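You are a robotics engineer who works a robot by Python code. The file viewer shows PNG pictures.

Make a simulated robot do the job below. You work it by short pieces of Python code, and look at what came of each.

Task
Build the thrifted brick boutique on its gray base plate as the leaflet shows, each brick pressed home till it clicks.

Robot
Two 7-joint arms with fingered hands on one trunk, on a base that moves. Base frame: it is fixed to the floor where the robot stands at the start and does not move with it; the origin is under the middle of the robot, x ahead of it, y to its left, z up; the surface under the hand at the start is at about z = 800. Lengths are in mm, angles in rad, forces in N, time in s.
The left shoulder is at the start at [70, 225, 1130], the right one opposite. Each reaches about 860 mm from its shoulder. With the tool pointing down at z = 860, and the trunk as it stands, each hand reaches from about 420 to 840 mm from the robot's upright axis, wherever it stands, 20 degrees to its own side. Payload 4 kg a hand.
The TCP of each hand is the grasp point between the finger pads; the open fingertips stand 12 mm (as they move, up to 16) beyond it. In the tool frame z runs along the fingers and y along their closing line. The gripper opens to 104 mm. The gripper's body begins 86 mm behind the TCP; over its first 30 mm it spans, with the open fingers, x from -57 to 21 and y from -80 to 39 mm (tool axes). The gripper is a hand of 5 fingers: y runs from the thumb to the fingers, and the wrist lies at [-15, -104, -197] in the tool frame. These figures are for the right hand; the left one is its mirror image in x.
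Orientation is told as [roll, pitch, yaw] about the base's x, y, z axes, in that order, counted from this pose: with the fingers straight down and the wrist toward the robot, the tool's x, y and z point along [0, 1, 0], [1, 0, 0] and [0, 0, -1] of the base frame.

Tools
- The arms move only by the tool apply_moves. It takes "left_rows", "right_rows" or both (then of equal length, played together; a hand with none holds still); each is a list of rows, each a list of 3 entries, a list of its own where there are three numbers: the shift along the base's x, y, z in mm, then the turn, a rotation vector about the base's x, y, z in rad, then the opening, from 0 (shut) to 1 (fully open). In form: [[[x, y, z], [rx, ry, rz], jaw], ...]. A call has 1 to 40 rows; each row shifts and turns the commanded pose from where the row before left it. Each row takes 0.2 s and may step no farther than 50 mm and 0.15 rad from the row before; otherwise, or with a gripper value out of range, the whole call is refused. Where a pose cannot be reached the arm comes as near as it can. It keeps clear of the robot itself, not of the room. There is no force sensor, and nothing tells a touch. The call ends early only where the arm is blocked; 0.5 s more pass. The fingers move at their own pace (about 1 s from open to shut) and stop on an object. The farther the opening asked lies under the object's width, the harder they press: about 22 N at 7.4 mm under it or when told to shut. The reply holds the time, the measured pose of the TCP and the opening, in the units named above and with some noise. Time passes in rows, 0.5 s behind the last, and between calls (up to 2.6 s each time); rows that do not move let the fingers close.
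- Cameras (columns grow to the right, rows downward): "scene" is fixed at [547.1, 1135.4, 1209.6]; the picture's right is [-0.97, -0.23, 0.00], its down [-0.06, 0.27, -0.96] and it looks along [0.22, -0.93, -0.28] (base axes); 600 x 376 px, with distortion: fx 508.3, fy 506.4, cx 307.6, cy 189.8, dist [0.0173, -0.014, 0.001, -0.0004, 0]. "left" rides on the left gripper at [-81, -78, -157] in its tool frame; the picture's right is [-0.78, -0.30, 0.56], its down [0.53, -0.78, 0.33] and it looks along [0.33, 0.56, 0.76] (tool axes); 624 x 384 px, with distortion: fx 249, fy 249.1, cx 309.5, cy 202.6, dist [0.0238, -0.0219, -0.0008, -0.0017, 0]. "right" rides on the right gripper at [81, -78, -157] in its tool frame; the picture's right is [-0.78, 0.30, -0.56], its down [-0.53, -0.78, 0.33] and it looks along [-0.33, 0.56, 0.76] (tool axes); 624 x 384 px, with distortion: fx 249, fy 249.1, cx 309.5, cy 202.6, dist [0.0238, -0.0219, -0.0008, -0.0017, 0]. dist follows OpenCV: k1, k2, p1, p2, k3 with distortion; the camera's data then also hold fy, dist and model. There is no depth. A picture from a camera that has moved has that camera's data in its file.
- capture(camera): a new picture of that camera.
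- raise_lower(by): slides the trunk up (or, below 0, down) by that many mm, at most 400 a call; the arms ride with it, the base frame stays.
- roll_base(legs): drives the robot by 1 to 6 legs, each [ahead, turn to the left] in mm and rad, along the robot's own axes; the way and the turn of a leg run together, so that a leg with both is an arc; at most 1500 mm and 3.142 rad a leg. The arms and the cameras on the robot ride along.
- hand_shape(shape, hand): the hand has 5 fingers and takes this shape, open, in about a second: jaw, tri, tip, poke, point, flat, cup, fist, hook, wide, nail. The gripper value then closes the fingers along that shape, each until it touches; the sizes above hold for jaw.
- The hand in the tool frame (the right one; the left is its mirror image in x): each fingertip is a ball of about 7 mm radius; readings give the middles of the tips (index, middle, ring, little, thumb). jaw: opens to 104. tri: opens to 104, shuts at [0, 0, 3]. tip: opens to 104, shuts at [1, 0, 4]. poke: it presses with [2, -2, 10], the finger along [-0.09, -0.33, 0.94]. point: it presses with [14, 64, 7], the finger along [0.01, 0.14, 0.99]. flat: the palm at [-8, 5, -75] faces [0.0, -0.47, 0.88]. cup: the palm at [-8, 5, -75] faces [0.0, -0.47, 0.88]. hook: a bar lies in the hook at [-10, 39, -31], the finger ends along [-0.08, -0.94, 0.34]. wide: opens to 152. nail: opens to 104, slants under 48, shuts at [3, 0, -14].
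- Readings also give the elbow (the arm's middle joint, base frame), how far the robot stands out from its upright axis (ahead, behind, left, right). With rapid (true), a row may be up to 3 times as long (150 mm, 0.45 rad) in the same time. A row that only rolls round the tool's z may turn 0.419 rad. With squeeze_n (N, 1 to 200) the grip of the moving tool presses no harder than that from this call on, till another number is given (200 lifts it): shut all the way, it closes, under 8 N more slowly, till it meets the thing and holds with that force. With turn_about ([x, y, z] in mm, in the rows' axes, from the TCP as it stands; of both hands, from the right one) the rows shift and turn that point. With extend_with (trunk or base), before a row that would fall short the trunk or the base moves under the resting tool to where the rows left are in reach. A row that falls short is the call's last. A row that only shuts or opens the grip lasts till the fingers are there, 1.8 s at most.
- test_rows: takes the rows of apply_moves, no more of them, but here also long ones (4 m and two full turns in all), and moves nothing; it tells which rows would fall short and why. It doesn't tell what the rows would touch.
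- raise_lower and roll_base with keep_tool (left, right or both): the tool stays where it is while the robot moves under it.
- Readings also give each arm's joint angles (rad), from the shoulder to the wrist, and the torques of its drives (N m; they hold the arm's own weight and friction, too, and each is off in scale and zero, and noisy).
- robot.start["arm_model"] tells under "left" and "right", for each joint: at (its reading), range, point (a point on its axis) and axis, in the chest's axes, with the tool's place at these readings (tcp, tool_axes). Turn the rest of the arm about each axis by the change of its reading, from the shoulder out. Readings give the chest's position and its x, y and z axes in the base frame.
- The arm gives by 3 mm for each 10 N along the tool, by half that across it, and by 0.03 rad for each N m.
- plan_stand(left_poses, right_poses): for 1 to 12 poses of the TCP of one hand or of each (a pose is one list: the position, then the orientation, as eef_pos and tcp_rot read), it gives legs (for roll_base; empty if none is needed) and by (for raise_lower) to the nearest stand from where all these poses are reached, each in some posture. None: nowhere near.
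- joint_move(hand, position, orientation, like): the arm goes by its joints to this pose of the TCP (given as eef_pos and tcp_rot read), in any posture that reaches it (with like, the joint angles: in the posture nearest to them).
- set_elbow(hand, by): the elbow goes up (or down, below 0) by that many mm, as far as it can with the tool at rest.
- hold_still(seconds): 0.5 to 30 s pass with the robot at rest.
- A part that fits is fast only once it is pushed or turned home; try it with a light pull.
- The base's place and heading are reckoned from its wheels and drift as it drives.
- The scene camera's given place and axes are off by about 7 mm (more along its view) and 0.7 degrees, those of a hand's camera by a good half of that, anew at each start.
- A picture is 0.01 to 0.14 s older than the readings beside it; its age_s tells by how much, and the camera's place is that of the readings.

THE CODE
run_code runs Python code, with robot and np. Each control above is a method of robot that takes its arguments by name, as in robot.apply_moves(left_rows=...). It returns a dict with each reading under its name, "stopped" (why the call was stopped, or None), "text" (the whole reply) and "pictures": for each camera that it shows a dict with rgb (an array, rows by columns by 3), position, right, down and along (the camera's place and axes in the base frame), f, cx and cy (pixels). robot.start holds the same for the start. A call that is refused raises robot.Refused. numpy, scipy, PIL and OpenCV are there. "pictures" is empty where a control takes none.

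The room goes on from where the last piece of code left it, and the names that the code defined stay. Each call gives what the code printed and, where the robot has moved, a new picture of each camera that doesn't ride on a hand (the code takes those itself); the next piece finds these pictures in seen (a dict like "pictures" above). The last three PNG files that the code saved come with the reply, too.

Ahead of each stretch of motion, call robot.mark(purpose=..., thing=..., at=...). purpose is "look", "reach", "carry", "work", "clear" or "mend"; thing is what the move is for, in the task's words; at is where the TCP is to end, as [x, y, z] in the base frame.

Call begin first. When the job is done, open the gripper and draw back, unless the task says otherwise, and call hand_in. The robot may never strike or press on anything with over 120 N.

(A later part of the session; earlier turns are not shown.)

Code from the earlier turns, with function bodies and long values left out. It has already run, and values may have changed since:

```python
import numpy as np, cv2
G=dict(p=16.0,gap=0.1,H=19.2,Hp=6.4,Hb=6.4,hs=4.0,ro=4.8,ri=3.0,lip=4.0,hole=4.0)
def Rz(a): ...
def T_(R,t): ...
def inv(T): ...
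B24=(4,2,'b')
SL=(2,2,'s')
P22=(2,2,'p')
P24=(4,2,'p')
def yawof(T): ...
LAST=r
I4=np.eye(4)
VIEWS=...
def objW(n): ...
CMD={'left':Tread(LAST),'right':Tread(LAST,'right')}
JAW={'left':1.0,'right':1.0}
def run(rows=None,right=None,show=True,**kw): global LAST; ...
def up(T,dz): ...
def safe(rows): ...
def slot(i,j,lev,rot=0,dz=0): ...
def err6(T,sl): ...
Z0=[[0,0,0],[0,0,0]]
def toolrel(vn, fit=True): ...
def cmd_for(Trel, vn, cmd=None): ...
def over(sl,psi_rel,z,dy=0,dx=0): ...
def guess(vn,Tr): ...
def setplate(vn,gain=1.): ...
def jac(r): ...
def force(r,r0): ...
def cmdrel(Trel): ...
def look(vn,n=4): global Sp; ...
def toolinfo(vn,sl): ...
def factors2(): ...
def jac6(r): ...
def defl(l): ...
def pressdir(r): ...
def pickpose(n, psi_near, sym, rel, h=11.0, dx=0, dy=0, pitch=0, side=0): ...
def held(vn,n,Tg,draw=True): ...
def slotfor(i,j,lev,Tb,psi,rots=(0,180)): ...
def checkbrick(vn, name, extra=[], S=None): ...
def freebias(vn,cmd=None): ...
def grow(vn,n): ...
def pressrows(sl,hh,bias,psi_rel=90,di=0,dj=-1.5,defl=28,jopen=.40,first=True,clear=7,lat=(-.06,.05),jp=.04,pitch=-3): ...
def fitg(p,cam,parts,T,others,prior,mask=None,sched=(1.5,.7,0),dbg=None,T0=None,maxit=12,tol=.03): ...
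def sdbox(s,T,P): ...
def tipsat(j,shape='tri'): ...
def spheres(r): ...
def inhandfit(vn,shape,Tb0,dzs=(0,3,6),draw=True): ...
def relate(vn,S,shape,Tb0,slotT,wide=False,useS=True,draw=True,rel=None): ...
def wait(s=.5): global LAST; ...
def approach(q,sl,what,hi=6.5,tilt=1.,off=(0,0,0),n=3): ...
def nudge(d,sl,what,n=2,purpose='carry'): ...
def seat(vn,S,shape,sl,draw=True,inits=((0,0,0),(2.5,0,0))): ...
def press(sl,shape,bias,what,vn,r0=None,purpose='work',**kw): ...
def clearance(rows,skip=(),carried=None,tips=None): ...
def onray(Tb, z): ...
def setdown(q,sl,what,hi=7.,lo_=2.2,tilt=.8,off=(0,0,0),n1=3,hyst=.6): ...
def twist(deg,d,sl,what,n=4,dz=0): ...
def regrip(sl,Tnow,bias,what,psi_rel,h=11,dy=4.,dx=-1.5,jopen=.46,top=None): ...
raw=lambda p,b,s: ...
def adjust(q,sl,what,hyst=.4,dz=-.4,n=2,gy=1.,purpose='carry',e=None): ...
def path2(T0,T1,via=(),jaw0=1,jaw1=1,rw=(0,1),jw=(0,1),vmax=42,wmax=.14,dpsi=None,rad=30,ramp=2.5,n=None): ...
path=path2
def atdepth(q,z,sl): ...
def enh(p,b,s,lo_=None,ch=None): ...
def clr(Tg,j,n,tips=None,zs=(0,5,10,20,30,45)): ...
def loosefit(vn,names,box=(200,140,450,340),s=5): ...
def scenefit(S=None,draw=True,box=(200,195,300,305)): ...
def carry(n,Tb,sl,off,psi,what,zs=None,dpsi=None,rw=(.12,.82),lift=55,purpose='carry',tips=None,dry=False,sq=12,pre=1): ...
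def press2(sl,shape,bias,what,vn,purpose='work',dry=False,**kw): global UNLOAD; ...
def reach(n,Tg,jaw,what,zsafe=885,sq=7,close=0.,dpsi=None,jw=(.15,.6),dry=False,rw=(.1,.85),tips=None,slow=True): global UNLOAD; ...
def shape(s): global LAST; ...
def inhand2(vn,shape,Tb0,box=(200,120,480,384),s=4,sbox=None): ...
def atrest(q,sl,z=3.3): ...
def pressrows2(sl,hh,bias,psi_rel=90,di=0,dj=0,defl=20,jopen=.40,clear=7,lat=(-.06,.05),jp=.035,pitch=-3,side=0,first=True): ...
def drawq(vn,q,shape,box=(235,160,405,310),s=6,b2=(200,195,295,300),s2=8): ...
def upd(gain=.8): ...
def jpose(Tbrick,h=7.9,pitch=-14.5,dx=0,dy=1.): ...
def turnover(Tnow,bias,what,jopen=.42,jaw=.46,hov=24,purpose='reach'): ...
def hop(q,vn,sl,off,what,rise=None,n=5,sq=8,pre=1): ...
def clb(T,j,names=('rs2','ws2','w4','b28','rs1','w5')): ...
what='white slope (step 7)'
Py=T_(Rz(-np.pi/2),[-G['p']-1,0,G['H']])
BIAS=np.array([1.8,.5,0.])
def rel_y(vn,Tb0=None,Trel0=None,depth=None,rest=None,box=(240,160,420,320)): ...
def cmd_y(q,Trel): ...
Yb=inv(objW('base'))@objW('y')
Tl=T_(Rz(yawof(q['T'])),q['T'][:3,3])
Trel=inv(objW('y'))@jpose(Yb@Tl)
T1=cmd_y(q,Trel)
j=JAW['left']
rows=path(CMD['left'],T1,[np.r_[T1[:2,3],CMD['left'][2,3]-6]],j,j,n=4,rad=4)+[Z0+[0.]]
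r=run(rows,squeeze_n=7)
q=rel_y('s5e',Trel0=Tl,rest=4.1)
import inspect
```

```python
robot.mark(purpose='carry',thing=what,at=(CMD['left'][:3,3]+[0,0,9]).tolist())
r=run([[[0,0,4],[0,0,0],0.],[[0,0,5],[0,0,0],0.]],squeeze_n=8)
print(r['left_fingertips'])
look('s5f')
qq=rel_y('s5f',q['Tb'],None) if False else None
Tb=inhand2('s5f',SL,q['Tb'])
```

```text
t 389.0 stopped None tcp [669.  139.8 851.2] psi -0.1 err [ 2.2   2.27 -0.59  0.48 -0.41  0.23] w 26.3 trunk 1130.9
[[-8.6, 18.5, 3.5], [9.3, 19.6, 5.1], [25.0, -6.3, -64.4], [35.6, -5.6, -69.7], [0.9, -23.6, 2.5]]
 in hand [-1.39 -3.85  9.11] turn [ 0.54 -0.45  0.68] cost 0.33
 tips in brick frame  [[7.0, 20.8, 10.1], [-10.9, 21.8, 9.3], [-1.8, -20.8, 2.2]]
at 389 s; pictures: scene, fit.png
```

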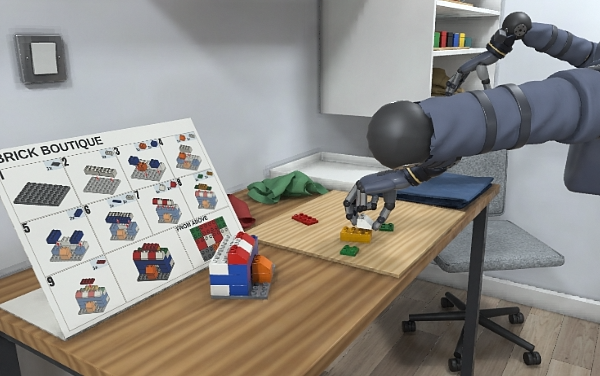

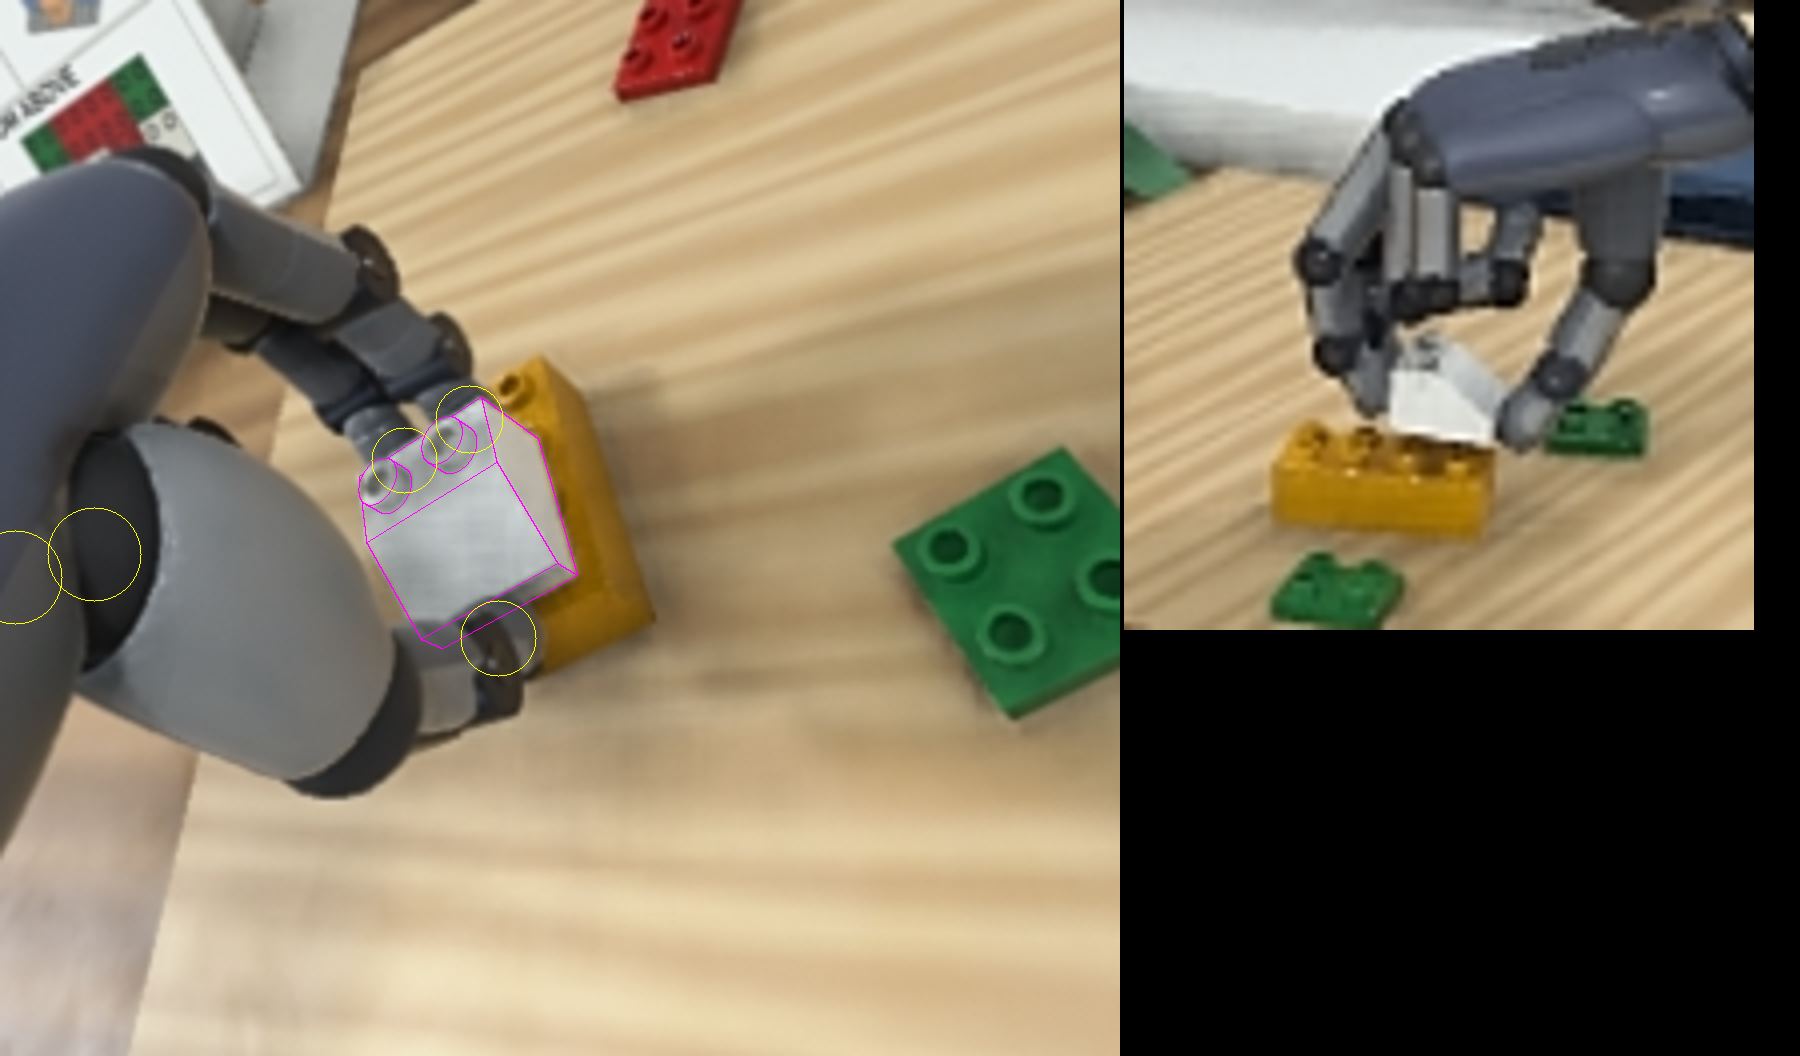

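```python
Tslot=slot(7,3,3,0)
BIAS=np.array([2.2,1.8,.5])
carry('ws1',Tb,Tslot,[7,0,14],13,what,pre=0,sq=8,vmax=22,dry=True)
print(Tslot.round(2))
```

```text
hover psi 12.4
 clearance {'leaflet': 79.9, 'y': 10.3, 'built w4': 9.6, 'built b28': 6.2, 'built rs2': 6.7}
[[ 1.    0.    0.   47.73]
 [ 0.    1.    0.    0.  ]
 [ 0.    0.    1.   63.64]
 [ 0.    0.    0.    1.  ]]
at 389 s; pictures: scene
```

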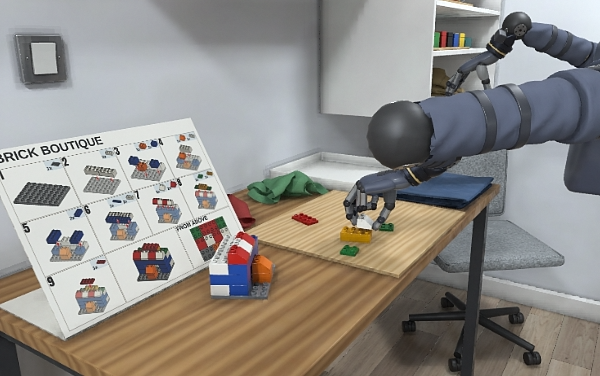

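```python
carry('ws1',Tb,Tslot,[7,0,14],13,what,pre=0,sq=8,vmax=22)
look('s5g')
q=relate('s5g',Sp,SL,Tb,Tslot,wide=True)
```

```text
hover psi 12.4
 clearance {'leaflet': 79.9, 'y': 10.3, 'built w4': 9.6, 'built b28': 6.2, 'built rs2': 6.7}
t 393.5 stopped None tcp [865.1 316.1 888.9] psi 12.7 err [ 2.31  2.59  0.6   0.32 -0.06  0.4 ] w 26.1 trunk 1132.9
21 rows; tips [[-8.6, 18.5, 3.5], [9.3, 19.6, 5.1], [24.8, -4.0, -66.3], [36.6, -6.4, -70.9], [0.9, -23.6, 2.5]]
 hand cam: [-1.71  9.72  2.28  2.19 15.67  0.17] cost 0.39 structure cost 0.41 it 0
 scene   : [-0.65  8.43  5.56  2.39 15.98  0.23] cost 0.83 n 218
 fused   : [-0.51  8.16  4.51  2.38 16.06  0.26] sd [0.18 0.36 0.49] | in hand [ 3.58  2.16 20.97] | plate [ 0.55  1.01  0.22 -0.11]
at 394 s; pictures: scene, fit.png
```

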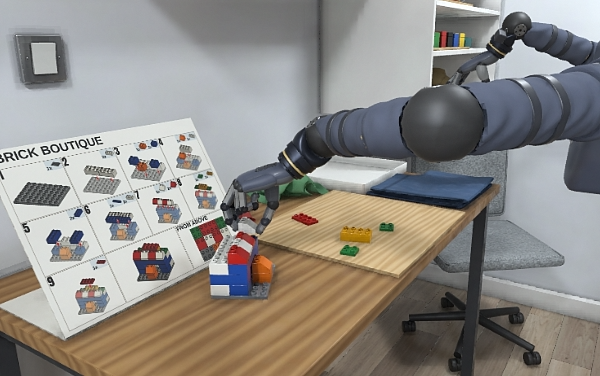

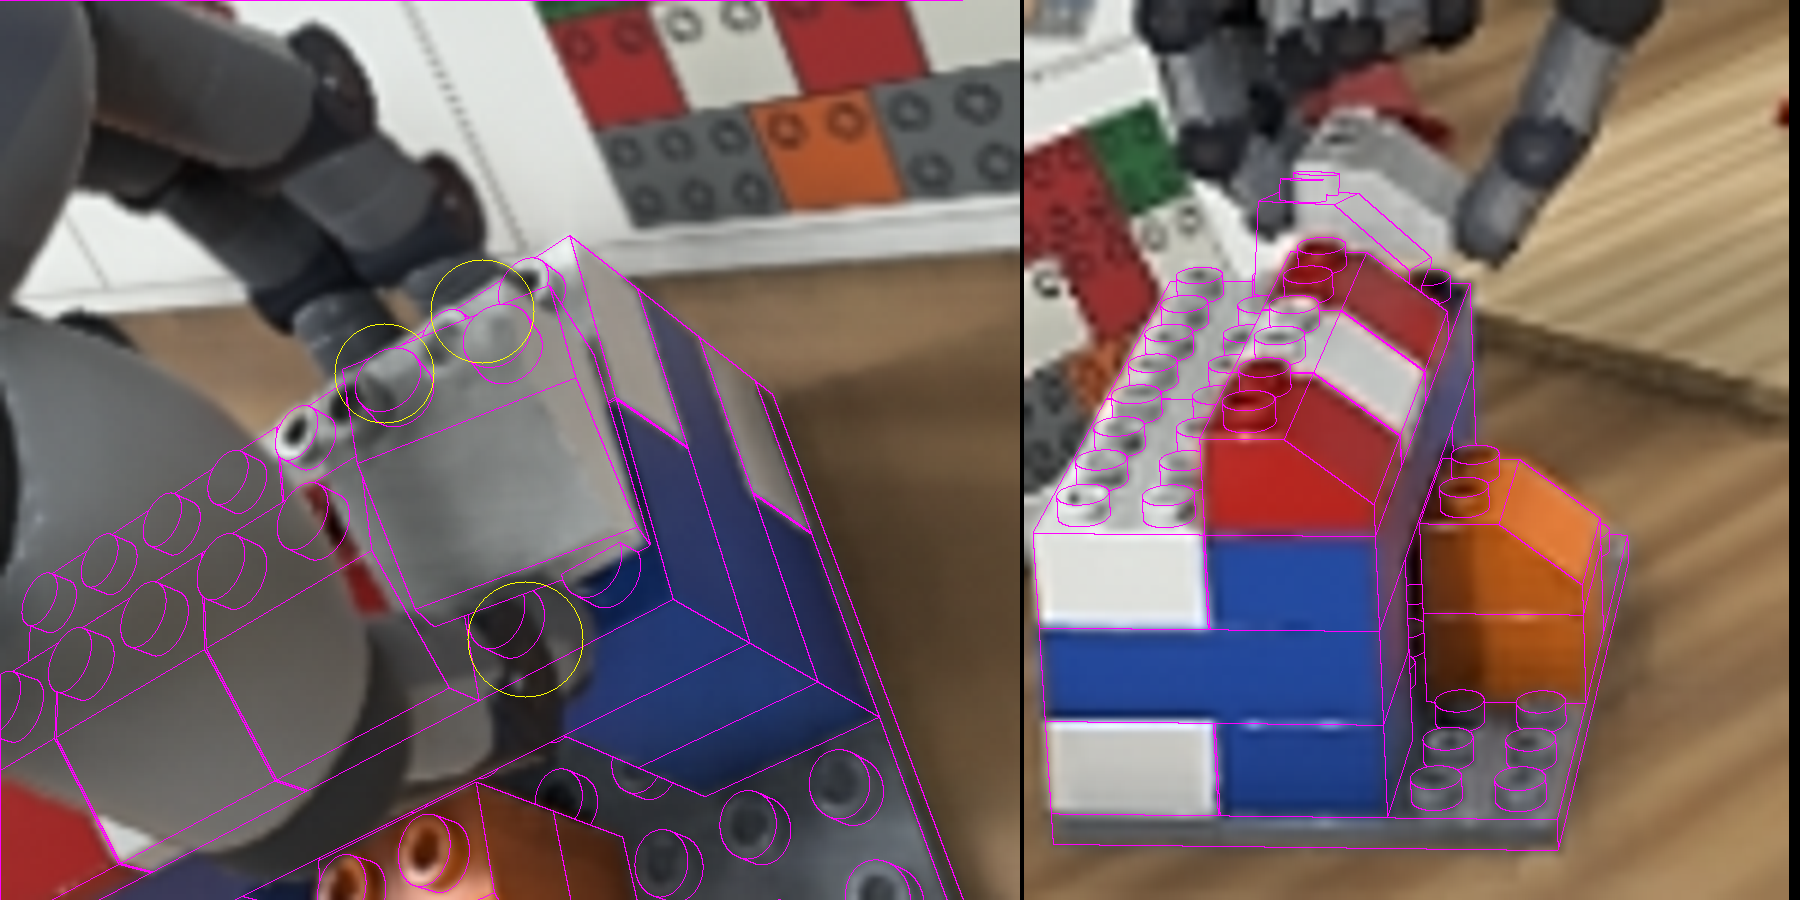

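```python
print(Tb.round(2))
try:
    q=relate('s5g',Sp,SL,Tb,Tslot,wide=False)
except Exception as e: print(e)
print(toolinfo('s5g',Tslot))
```

```text
[[-1.   -0.02  0.03 -1.39]
 [-0.02  0.98  0.22 -3.85]
 [-0.03  0.22 -0.98  9.11]
 [ 0.    0.    0.    1.  ]]
 hand cam: [ 5.32 -1.91 15.06 -4.04  1.1   2.96] cost 0.43 structure cost 0.37 it 0
 scene   : [ 5.26 -0.43 15.7  -1.83  0.86  2.09] cost 0.83 n 290
 fused   : [ 5.23 -1.64 14.91 -3.59  1.08  2.71] sd [0.19 0.26 0.27] | in hand [-1.52 -5.16  8.49] | plate [ 0.52  1.02  0.18 -0.1 ]
 tool [ 3.95  1.47 24.38] minus cmd [1.53 3.58 1.12]
None
at 394 s; pictures: fit.png
```

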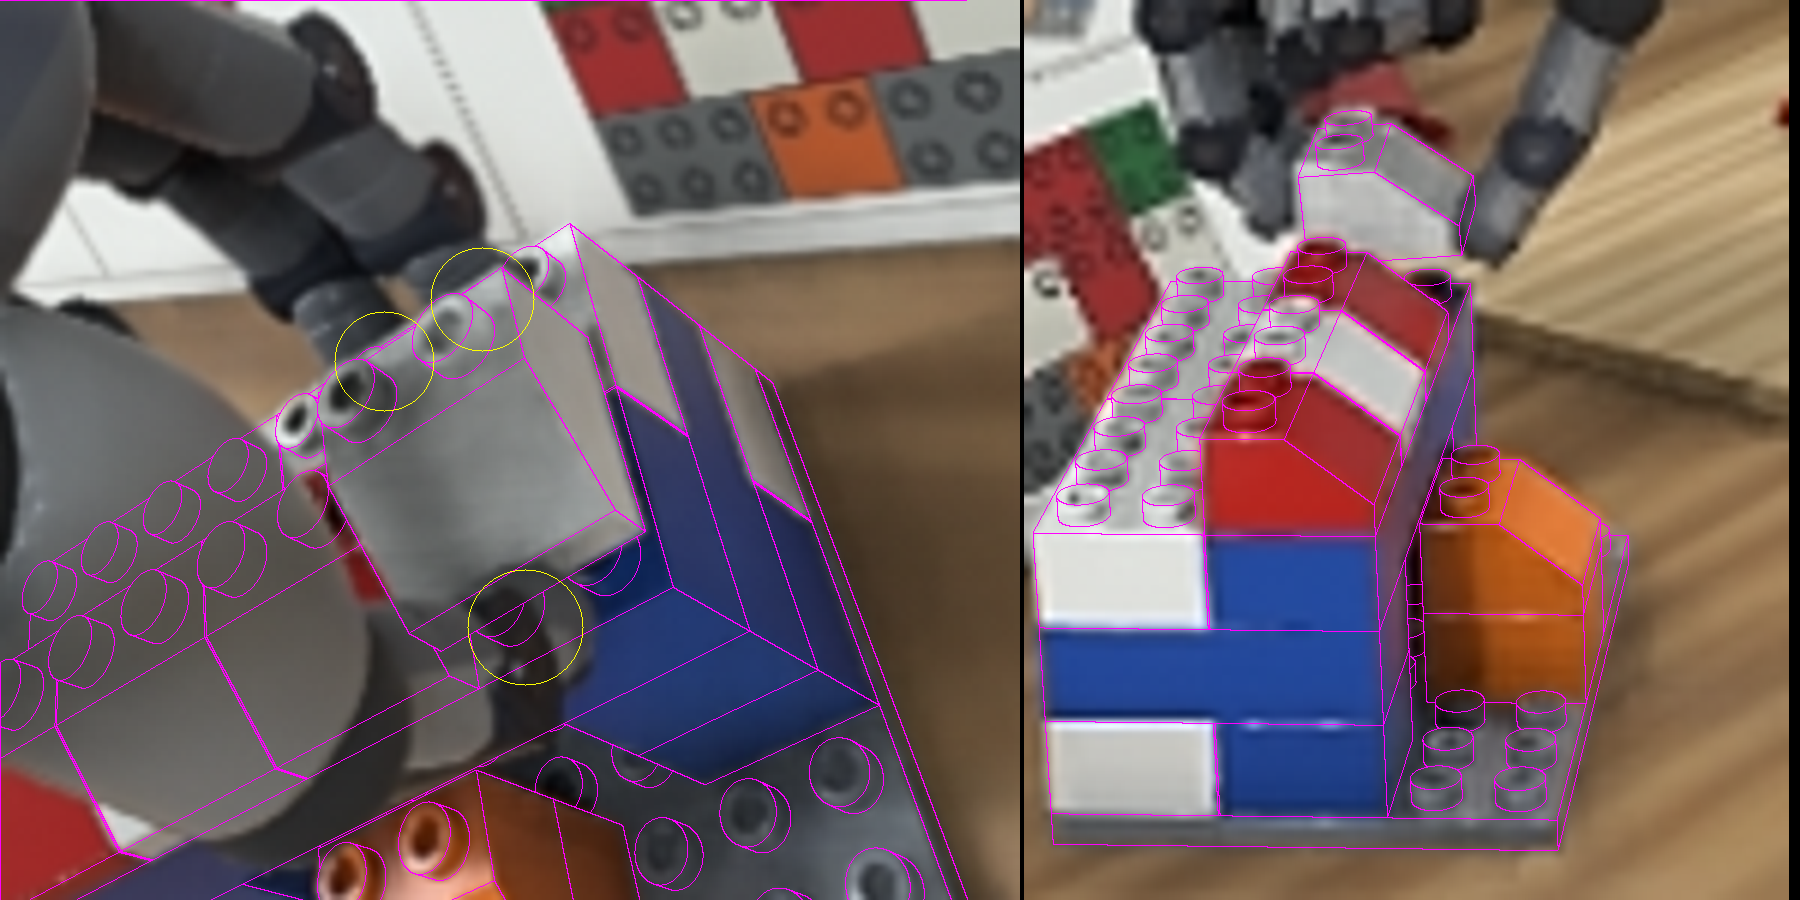

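```python
setdown(q,Tslot,what,tilt=.65,lo_=2.3,hyst=.1)
look('s5h')
q=relate('s5h',Sp,SL,q['Tb'],Tslot)
toolinfo('s5h',Tslot)
```

```text
t 394.7 stopped None tcp [864.7 320.2 878.3] psi 10.2 err [ 1.63  1.22  2.51  0.39 -0.2   0.45] w 26.5 trunk 1131.8
 hand cam: [ 0.81  0.06  4.95 -1.4   0.02 -0.99] cost 0.39 structure cost 0.35 it 1
 scene   : [ 0.83  0.5   5.1  -0.18  1.   -1.16] cost 0.88 n 210
 fused   : [ 0.83  0.1   5.   -1.13  0.16 -1.08] sd [0.21 0.32 0.32] | in hand [-1.79 -4.64  7.39] | plate [ 1.39  1.92 -1.65 -0.1 ]
 tool [-0.72  2.66 13.4 ] minus cmd [1.5  2.92 2.64]
at 395 s; pictures: scene, fit.png
```

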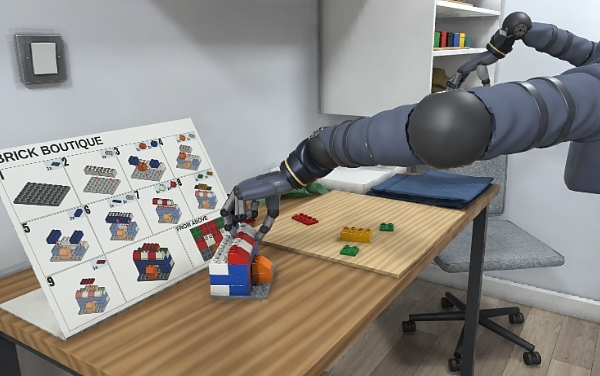

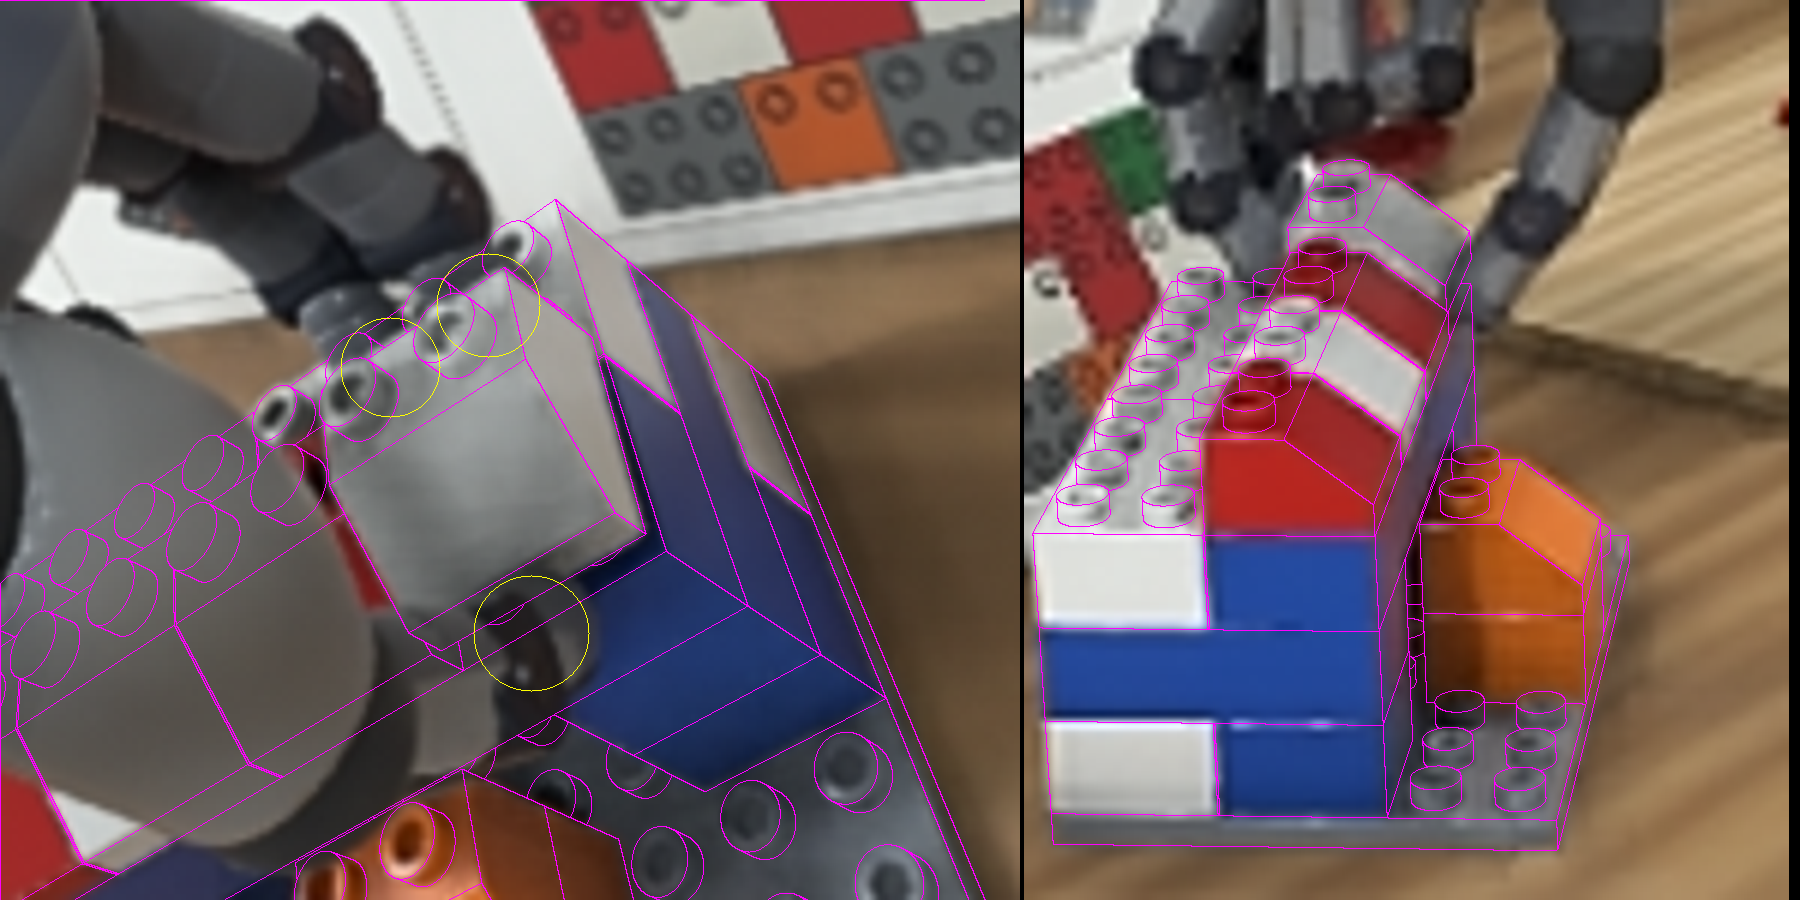

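```python
adjust(q,Tslot,what,hyst=.3,dz=-1.4)
look('s5i')
q=relate('s5i',Sp,SL,q['Tb'],Tslot)
toolinfo('s5i',Tslot)
```

```text
t 395.5 stopped None tcp [865.5 320.2 877.4] psi 11.2 err [ 2.78  0.16  3.01 -0.13 -0.12  0.26] w 26.5 trunk 1131.7
 hand cam: [ 0.49  0.77  4.58 -0.03 -0.73 -0.93] cost 0.36 structure cost 0.36 it 0
 scene   : [ 0.51  1.56  5.14  0.48  0.47 -0.71] cost 0.97 n 208
 fused   : [ 0.52  0.76  4.67  0.07 -0.58 -0.95] sd [0.24 0.34 0.36] | in hand [-1.95 -3.9   7.39] | plate [ 0.82 -1.36  0.14  0.26]
 tool [-1.27  2.56 12.87] minus cmd [1.65 2.38 3.52]
at 395 s; pictures: scene, fit.png
```

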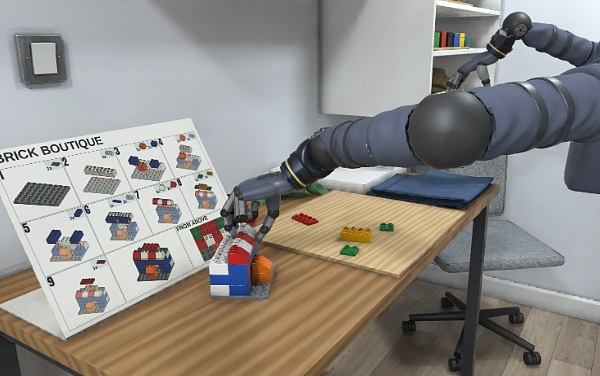

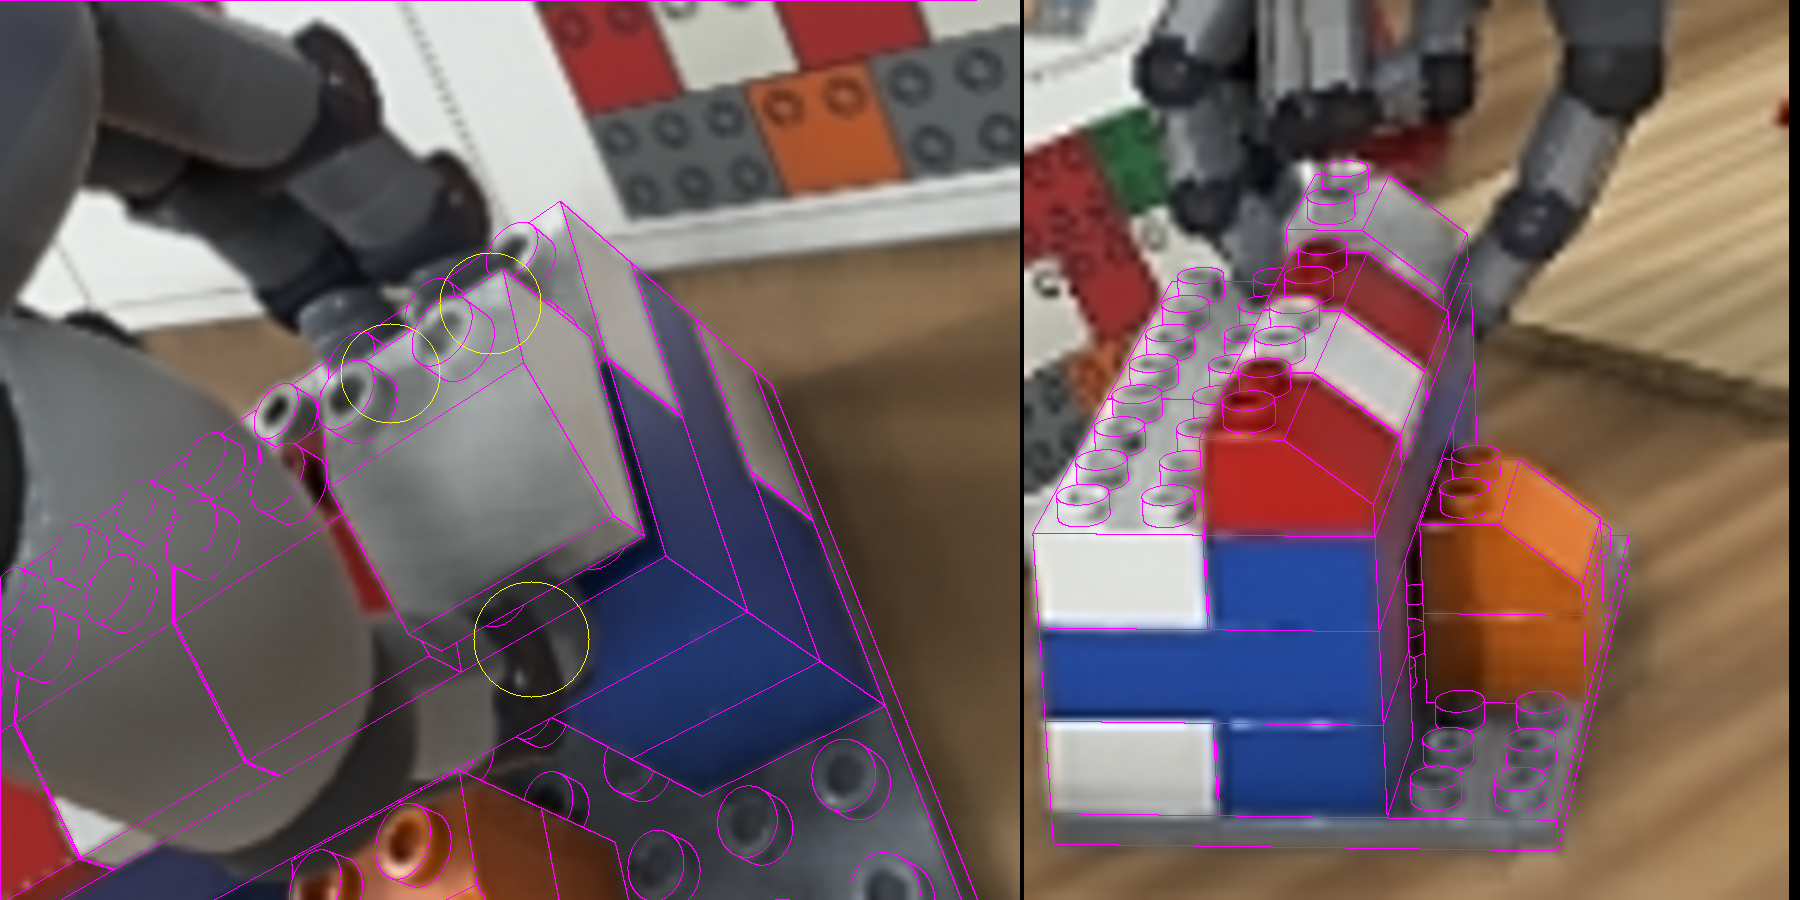

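```python
for z in (3.3,4.3):
    try:
        print(z,atdepth(q,z,Tslot))
    except Exception as e: print(e)
try:
    print(atrest(q,Tslot,4.0))
except Exception as e: print(e)
drawq('s5i',q,SL)
```

```text
at depth 3.3 [ 2.5  -2.07  8.1   0.07 -0.58 -0.95] [-3.88 -5.7   3.3 ]
3.3 {'T': array([[ 1.  ,  0.02, -0.01, 50.23],
       [-0.02,  1.  , -0.  , -2.07],
       [ 0.01,  0.  ,  1.  , 71.73],
       [ 0.  ,  0.  ,  0.  ,  1.  ]]), 'Tb': array([[-1.  , -0.01,  0.03, -3.88],
       [-0.  ,  0.96,  0.27, -5.7 ],
       [-0.03,  0.26, -0.96,  3.3 ],
       [ 0.  ,  0.  ,  0.  ,  1.  ]]), 'Cs': array([[  0.76,  -0.14,  -0.63,  15.77],
       [ -0.55,  -0.66,  -0.52, 101.92],
       [ -0.34,   0.74,  -0.58, 249.05],
       [  0.  ,   0.  ,   0.  ,   1.  ]]), 'e': array([ 2.5 , -2.07,  8.1 ,  0.07, -0.58, -0.95])}
 at depth 4.3 [ 2.02 -1.37  7.26  0.07 -0.58 -0.95] [-3.41 -5.26  4.3 ]
4.3 {'T': array([[ 1.  ,  0.02, -0.01, 49.75],
       [-0.02,  1.  , -0.  , -1.37],
       [ 0.01,  0.  ,  1.  , 70.89],
       [ 0.  ,  0.  ,  0.  ,  1.  ]]), 'Tb': array([[-1.  , -0.01,  0.03, -3.41],
       [-0.  ,  0.96,  0.27, -5.26],
       [-0.03,  0.26, -0.96,  4.3 ],
       [ 0.  ,  0.  ,  0.  ,  1.  ]]), 'Cs': array([[  0.76,  -0.14,  -0.63,  15.77],
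       [ -0.55,  -0.66,  -0.52, 101.92],
       [ -0.34,   0.74,  -0.58, 249.05],
       [  0.  ,   0.  ,   0.  ,   1.  ]]), 'e': array([ 2.02, -1.37,  7.26,  0.07, -0.58, -0.95])}
 at rest height [ 0.13  1.32  4.    0.07 -0.58 -0.95] in hand [-1.58 -3.55  8.19]
{'T': array([[ 1.  ,  0.02, -0.01, 47.86],
       [-0.02,  1.  , -0.  ,  1.32],
       [ 0.01,  0.  ,  1.  , 67.64],
       [ 0.  ,  0.  ,  0.  ,  1.  ]]), 'Tb': array([[-1.  , -0.01,  0.03, -1.58],
       [-0.  ,  0.96,  0.27, -3.55],
       [-0.03,  0.26, -0.96,  8.19],
       [ 0.  ,  0.  ,  0.  ,  1.  ]]), 'Cs': array([[  0.76,  -0.14,  -0.63,  15.77],
       [ -0.55,  -0.66,  -0.52, 101.92],
       [ -0.34,   0.74,  -0.58, 249.05],
       [  0.  ,   0.  ,   0.  ,   1.  ]]), 'e': array([ 0.13,  1.32,  4.  ,  0.07, -0.58, -0.95])}
at 395 s; pictures: fit.png
```

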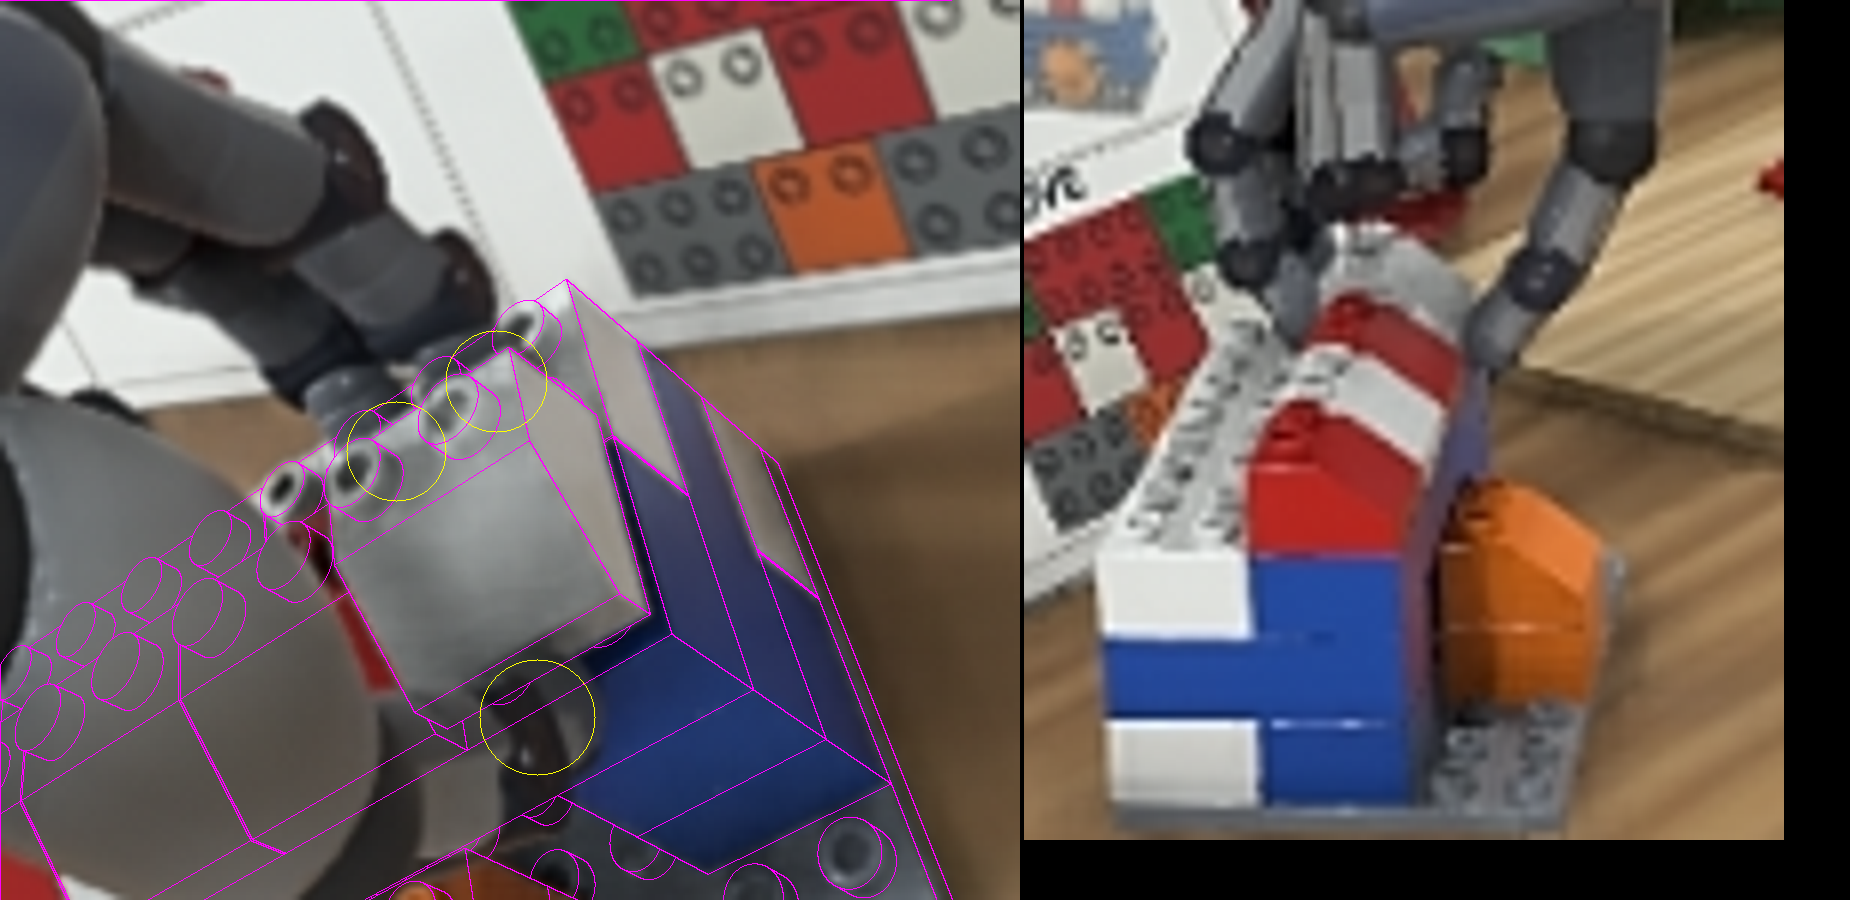

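```python
adjust(q,Tslot,what,hyst=.25,dz=0.2,e=np.array([.35,1.05,4.4,0,0,-.8]))
look('s5j')
q=relate('s5j',Sp,SL,q['Tb'],Tslot)
toolinfo('s5j',Tslot)
_=atrest(q,Tslot,3.6)
```

```text
t 396.3 stopped None tcp [864.4 320.7 877.6] psi 12.3 err [ 3.02  0.55  3.01  0.03 -0.32  0.58] w 27.0 trunk 1130.1
 hand cam: [ 0.2  -0.15  4.96 -1.75  0.08  1.36] cost 0.38 structure cost 0.34 it 1
 scene   : [ 0.16  1.63  5.87 -2.07  0.13  1.34] cost 0.98 n 199
 fused   : [ 0.19 -0.1   4.99 -1.73  0.24  1.35] sd [0.24 0.36 0.36] | in hand [-2.01 -3.88  6.76] | plate [0.63 0.43 0.17 0.  ]
 tool [-1.71  1.81 12.58] minus cmd [2.16 2.55 3.02]
 at rest height [-0.64  1.03  3.6  -1.73  0.24  1.35] in hand [-1.22 -3.15  8.42]
at 396 s; pictures: scene, fit.png
```

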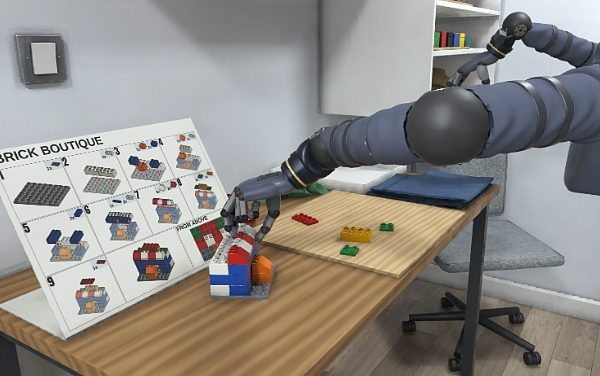

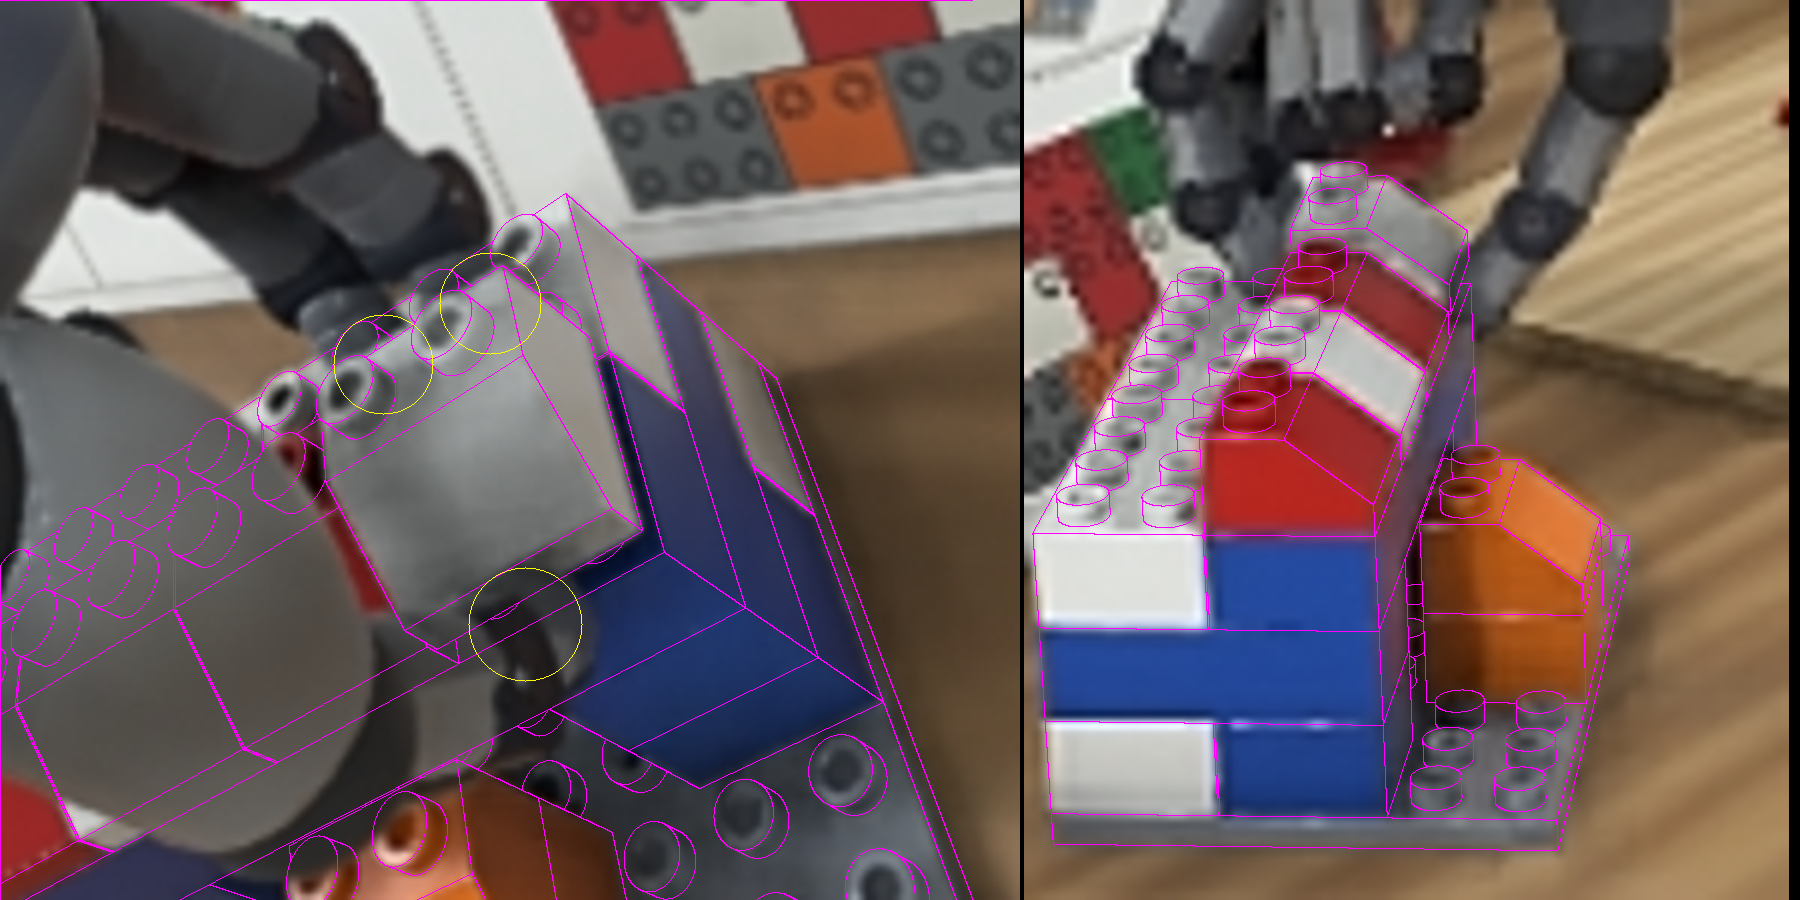

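```python
print(LAST['left_fingertips'] if 'left_fingertips' in LAST else list(LAST.keys()))
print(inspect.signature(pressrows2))
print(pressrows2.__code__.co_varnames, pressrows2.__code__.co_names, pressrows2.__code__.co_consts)
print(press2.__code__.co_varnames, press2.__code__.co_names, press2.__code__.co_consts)
import dis
dis.dis(pressrows2)
```

```text
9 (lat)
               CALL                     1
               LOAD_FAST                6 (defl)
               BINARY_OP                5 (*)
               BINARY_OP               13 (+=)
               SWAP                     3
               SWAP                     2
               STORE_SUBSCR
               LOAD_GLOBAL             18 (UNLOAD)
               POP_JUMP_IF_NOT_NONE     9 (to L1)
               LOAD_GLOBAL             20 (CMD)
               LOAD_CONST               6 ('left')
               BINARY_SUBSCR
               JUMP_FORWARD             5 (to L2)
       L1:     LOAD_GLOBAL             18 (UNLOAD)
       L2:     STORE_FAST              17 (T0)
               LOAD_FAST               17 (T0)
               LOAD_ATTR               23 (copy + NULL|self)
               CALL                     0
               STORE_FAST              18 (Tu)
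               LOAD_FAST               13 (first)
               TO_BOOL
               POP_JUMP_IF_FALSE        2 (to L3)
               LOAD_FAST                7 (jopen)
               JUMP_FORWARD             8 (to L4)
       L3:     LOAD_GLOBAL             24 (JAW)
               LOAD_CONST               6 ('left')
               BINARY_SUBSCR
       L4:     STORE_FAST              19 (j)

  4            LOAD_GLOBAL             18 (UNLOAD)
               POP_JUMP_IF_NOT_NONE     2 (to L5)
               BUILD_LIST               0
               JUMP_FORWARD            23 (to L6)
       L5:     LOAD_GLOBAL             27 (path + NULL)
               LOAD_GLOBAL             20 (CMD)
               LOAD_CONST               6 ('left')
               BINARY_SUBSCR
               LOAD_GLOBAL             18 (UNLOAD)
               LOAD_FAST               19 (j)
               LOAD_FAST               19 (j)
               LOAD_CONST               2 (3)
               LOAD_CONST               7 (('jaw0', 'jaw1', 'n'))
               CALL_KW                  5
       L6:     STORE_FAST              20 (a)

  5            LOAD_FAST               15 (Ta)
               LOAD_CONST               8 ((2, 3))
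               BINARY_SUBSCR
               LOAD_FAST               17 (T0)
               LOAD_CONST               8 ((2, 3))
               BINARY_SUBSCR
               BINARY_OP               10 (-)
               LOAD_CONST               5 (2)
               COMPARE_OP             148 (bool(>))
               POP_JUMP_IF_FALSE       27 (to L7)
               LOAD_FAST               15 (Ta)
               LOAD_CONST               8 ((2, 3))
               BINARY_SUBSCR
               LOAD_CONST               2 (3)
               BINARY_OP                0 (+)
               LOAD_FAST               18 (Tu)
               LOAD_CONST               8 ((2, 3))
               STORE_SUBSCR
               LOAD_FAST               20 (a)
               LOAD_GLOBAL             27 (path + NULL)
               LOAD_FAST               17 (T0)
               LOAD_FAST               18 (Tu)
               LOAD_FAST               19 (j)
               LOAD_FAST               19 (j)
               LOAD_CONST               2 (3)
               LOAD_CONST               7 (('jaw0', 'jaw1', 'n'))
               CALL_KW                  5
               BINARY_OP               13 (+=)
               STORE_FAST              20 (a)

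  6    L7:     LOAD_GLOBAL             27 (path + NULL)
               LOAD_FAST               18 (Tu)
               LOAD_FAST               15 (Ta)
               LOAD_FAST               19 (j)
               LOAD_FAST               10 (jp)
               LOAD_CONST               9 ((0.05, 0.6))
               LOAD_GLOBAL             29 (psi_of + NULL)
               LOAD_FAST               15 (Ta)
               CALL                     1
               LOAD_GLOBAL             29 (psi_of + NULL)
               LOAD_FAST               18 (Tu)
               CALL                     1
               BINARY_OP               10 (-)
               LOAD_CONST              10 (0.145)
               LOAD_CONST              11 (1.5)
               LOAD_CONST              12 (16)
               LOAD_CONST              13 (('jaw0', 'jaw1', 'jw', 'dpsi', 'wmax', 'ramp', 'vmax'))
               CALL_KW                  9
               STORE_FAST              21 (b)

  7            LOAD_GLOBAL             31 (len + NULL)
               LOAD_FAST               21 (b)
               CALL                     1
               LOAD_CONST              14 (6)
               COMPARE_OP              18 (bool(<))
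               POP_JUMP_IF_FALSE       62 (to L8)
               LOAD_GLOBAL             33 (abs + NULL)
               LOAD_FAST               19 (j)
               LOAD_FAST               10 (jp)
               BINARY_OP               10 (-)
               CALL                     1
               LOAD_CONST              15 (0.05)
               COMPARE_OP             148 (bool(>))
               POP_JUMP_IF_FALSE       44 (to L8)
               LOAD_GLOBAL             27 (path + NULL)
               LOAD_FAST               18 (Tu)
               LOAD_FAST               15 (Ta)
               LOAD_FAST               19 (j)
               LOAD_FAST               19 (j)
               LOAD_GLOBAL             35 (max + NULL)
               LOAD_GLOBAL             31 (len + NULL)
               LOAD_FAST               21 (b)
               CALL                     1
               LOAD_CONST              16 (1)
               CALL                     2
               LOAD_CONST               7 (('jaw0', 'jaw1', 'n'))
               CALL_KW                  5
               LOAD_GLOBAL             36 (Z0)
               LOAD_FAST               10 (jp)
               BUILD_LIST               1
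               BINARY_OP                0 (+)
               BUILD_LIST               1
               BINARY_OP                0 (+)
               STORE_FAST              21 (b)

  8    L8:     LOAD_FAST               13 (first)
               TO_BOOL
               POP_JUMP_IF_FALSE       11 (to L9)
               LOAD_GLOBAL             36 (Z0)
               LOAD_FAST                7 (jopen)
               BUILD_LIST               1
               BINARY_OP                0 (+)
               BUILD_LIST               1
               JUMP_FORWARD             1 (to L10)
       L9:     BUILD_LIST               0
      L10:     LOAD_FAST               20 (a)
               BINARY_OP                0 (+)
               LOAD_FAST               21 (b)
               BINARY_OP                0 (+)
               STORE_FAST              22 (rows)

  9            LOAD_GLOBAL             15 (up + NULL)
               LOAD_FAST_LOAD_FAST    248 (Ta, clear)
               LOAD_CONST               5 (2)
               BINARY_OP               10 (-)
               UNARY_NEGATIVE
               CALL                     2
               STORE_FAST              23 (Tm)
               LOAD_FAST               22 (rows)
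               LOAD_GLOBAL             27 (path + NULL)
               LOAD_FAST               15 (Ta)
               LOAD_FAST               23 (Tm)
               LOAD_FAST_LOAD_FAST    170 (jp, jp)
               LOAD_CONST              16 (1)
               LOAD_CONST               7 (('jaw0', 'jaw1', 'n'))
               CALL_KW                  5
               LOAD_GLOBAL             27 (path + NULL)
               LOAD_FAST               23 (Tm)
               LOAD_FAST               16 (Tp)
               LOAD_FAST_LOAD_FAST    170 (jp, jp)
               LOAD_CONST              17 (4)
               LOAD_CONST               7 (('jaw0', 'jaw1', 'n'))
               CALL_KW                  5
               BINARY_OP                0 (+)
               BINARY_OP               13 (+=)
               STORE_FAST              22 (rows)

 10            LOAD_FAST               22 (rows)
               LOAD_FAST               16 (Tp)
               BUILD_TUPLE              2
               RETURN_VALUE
at 396 s; pictures: none, as the robot has not moved
```

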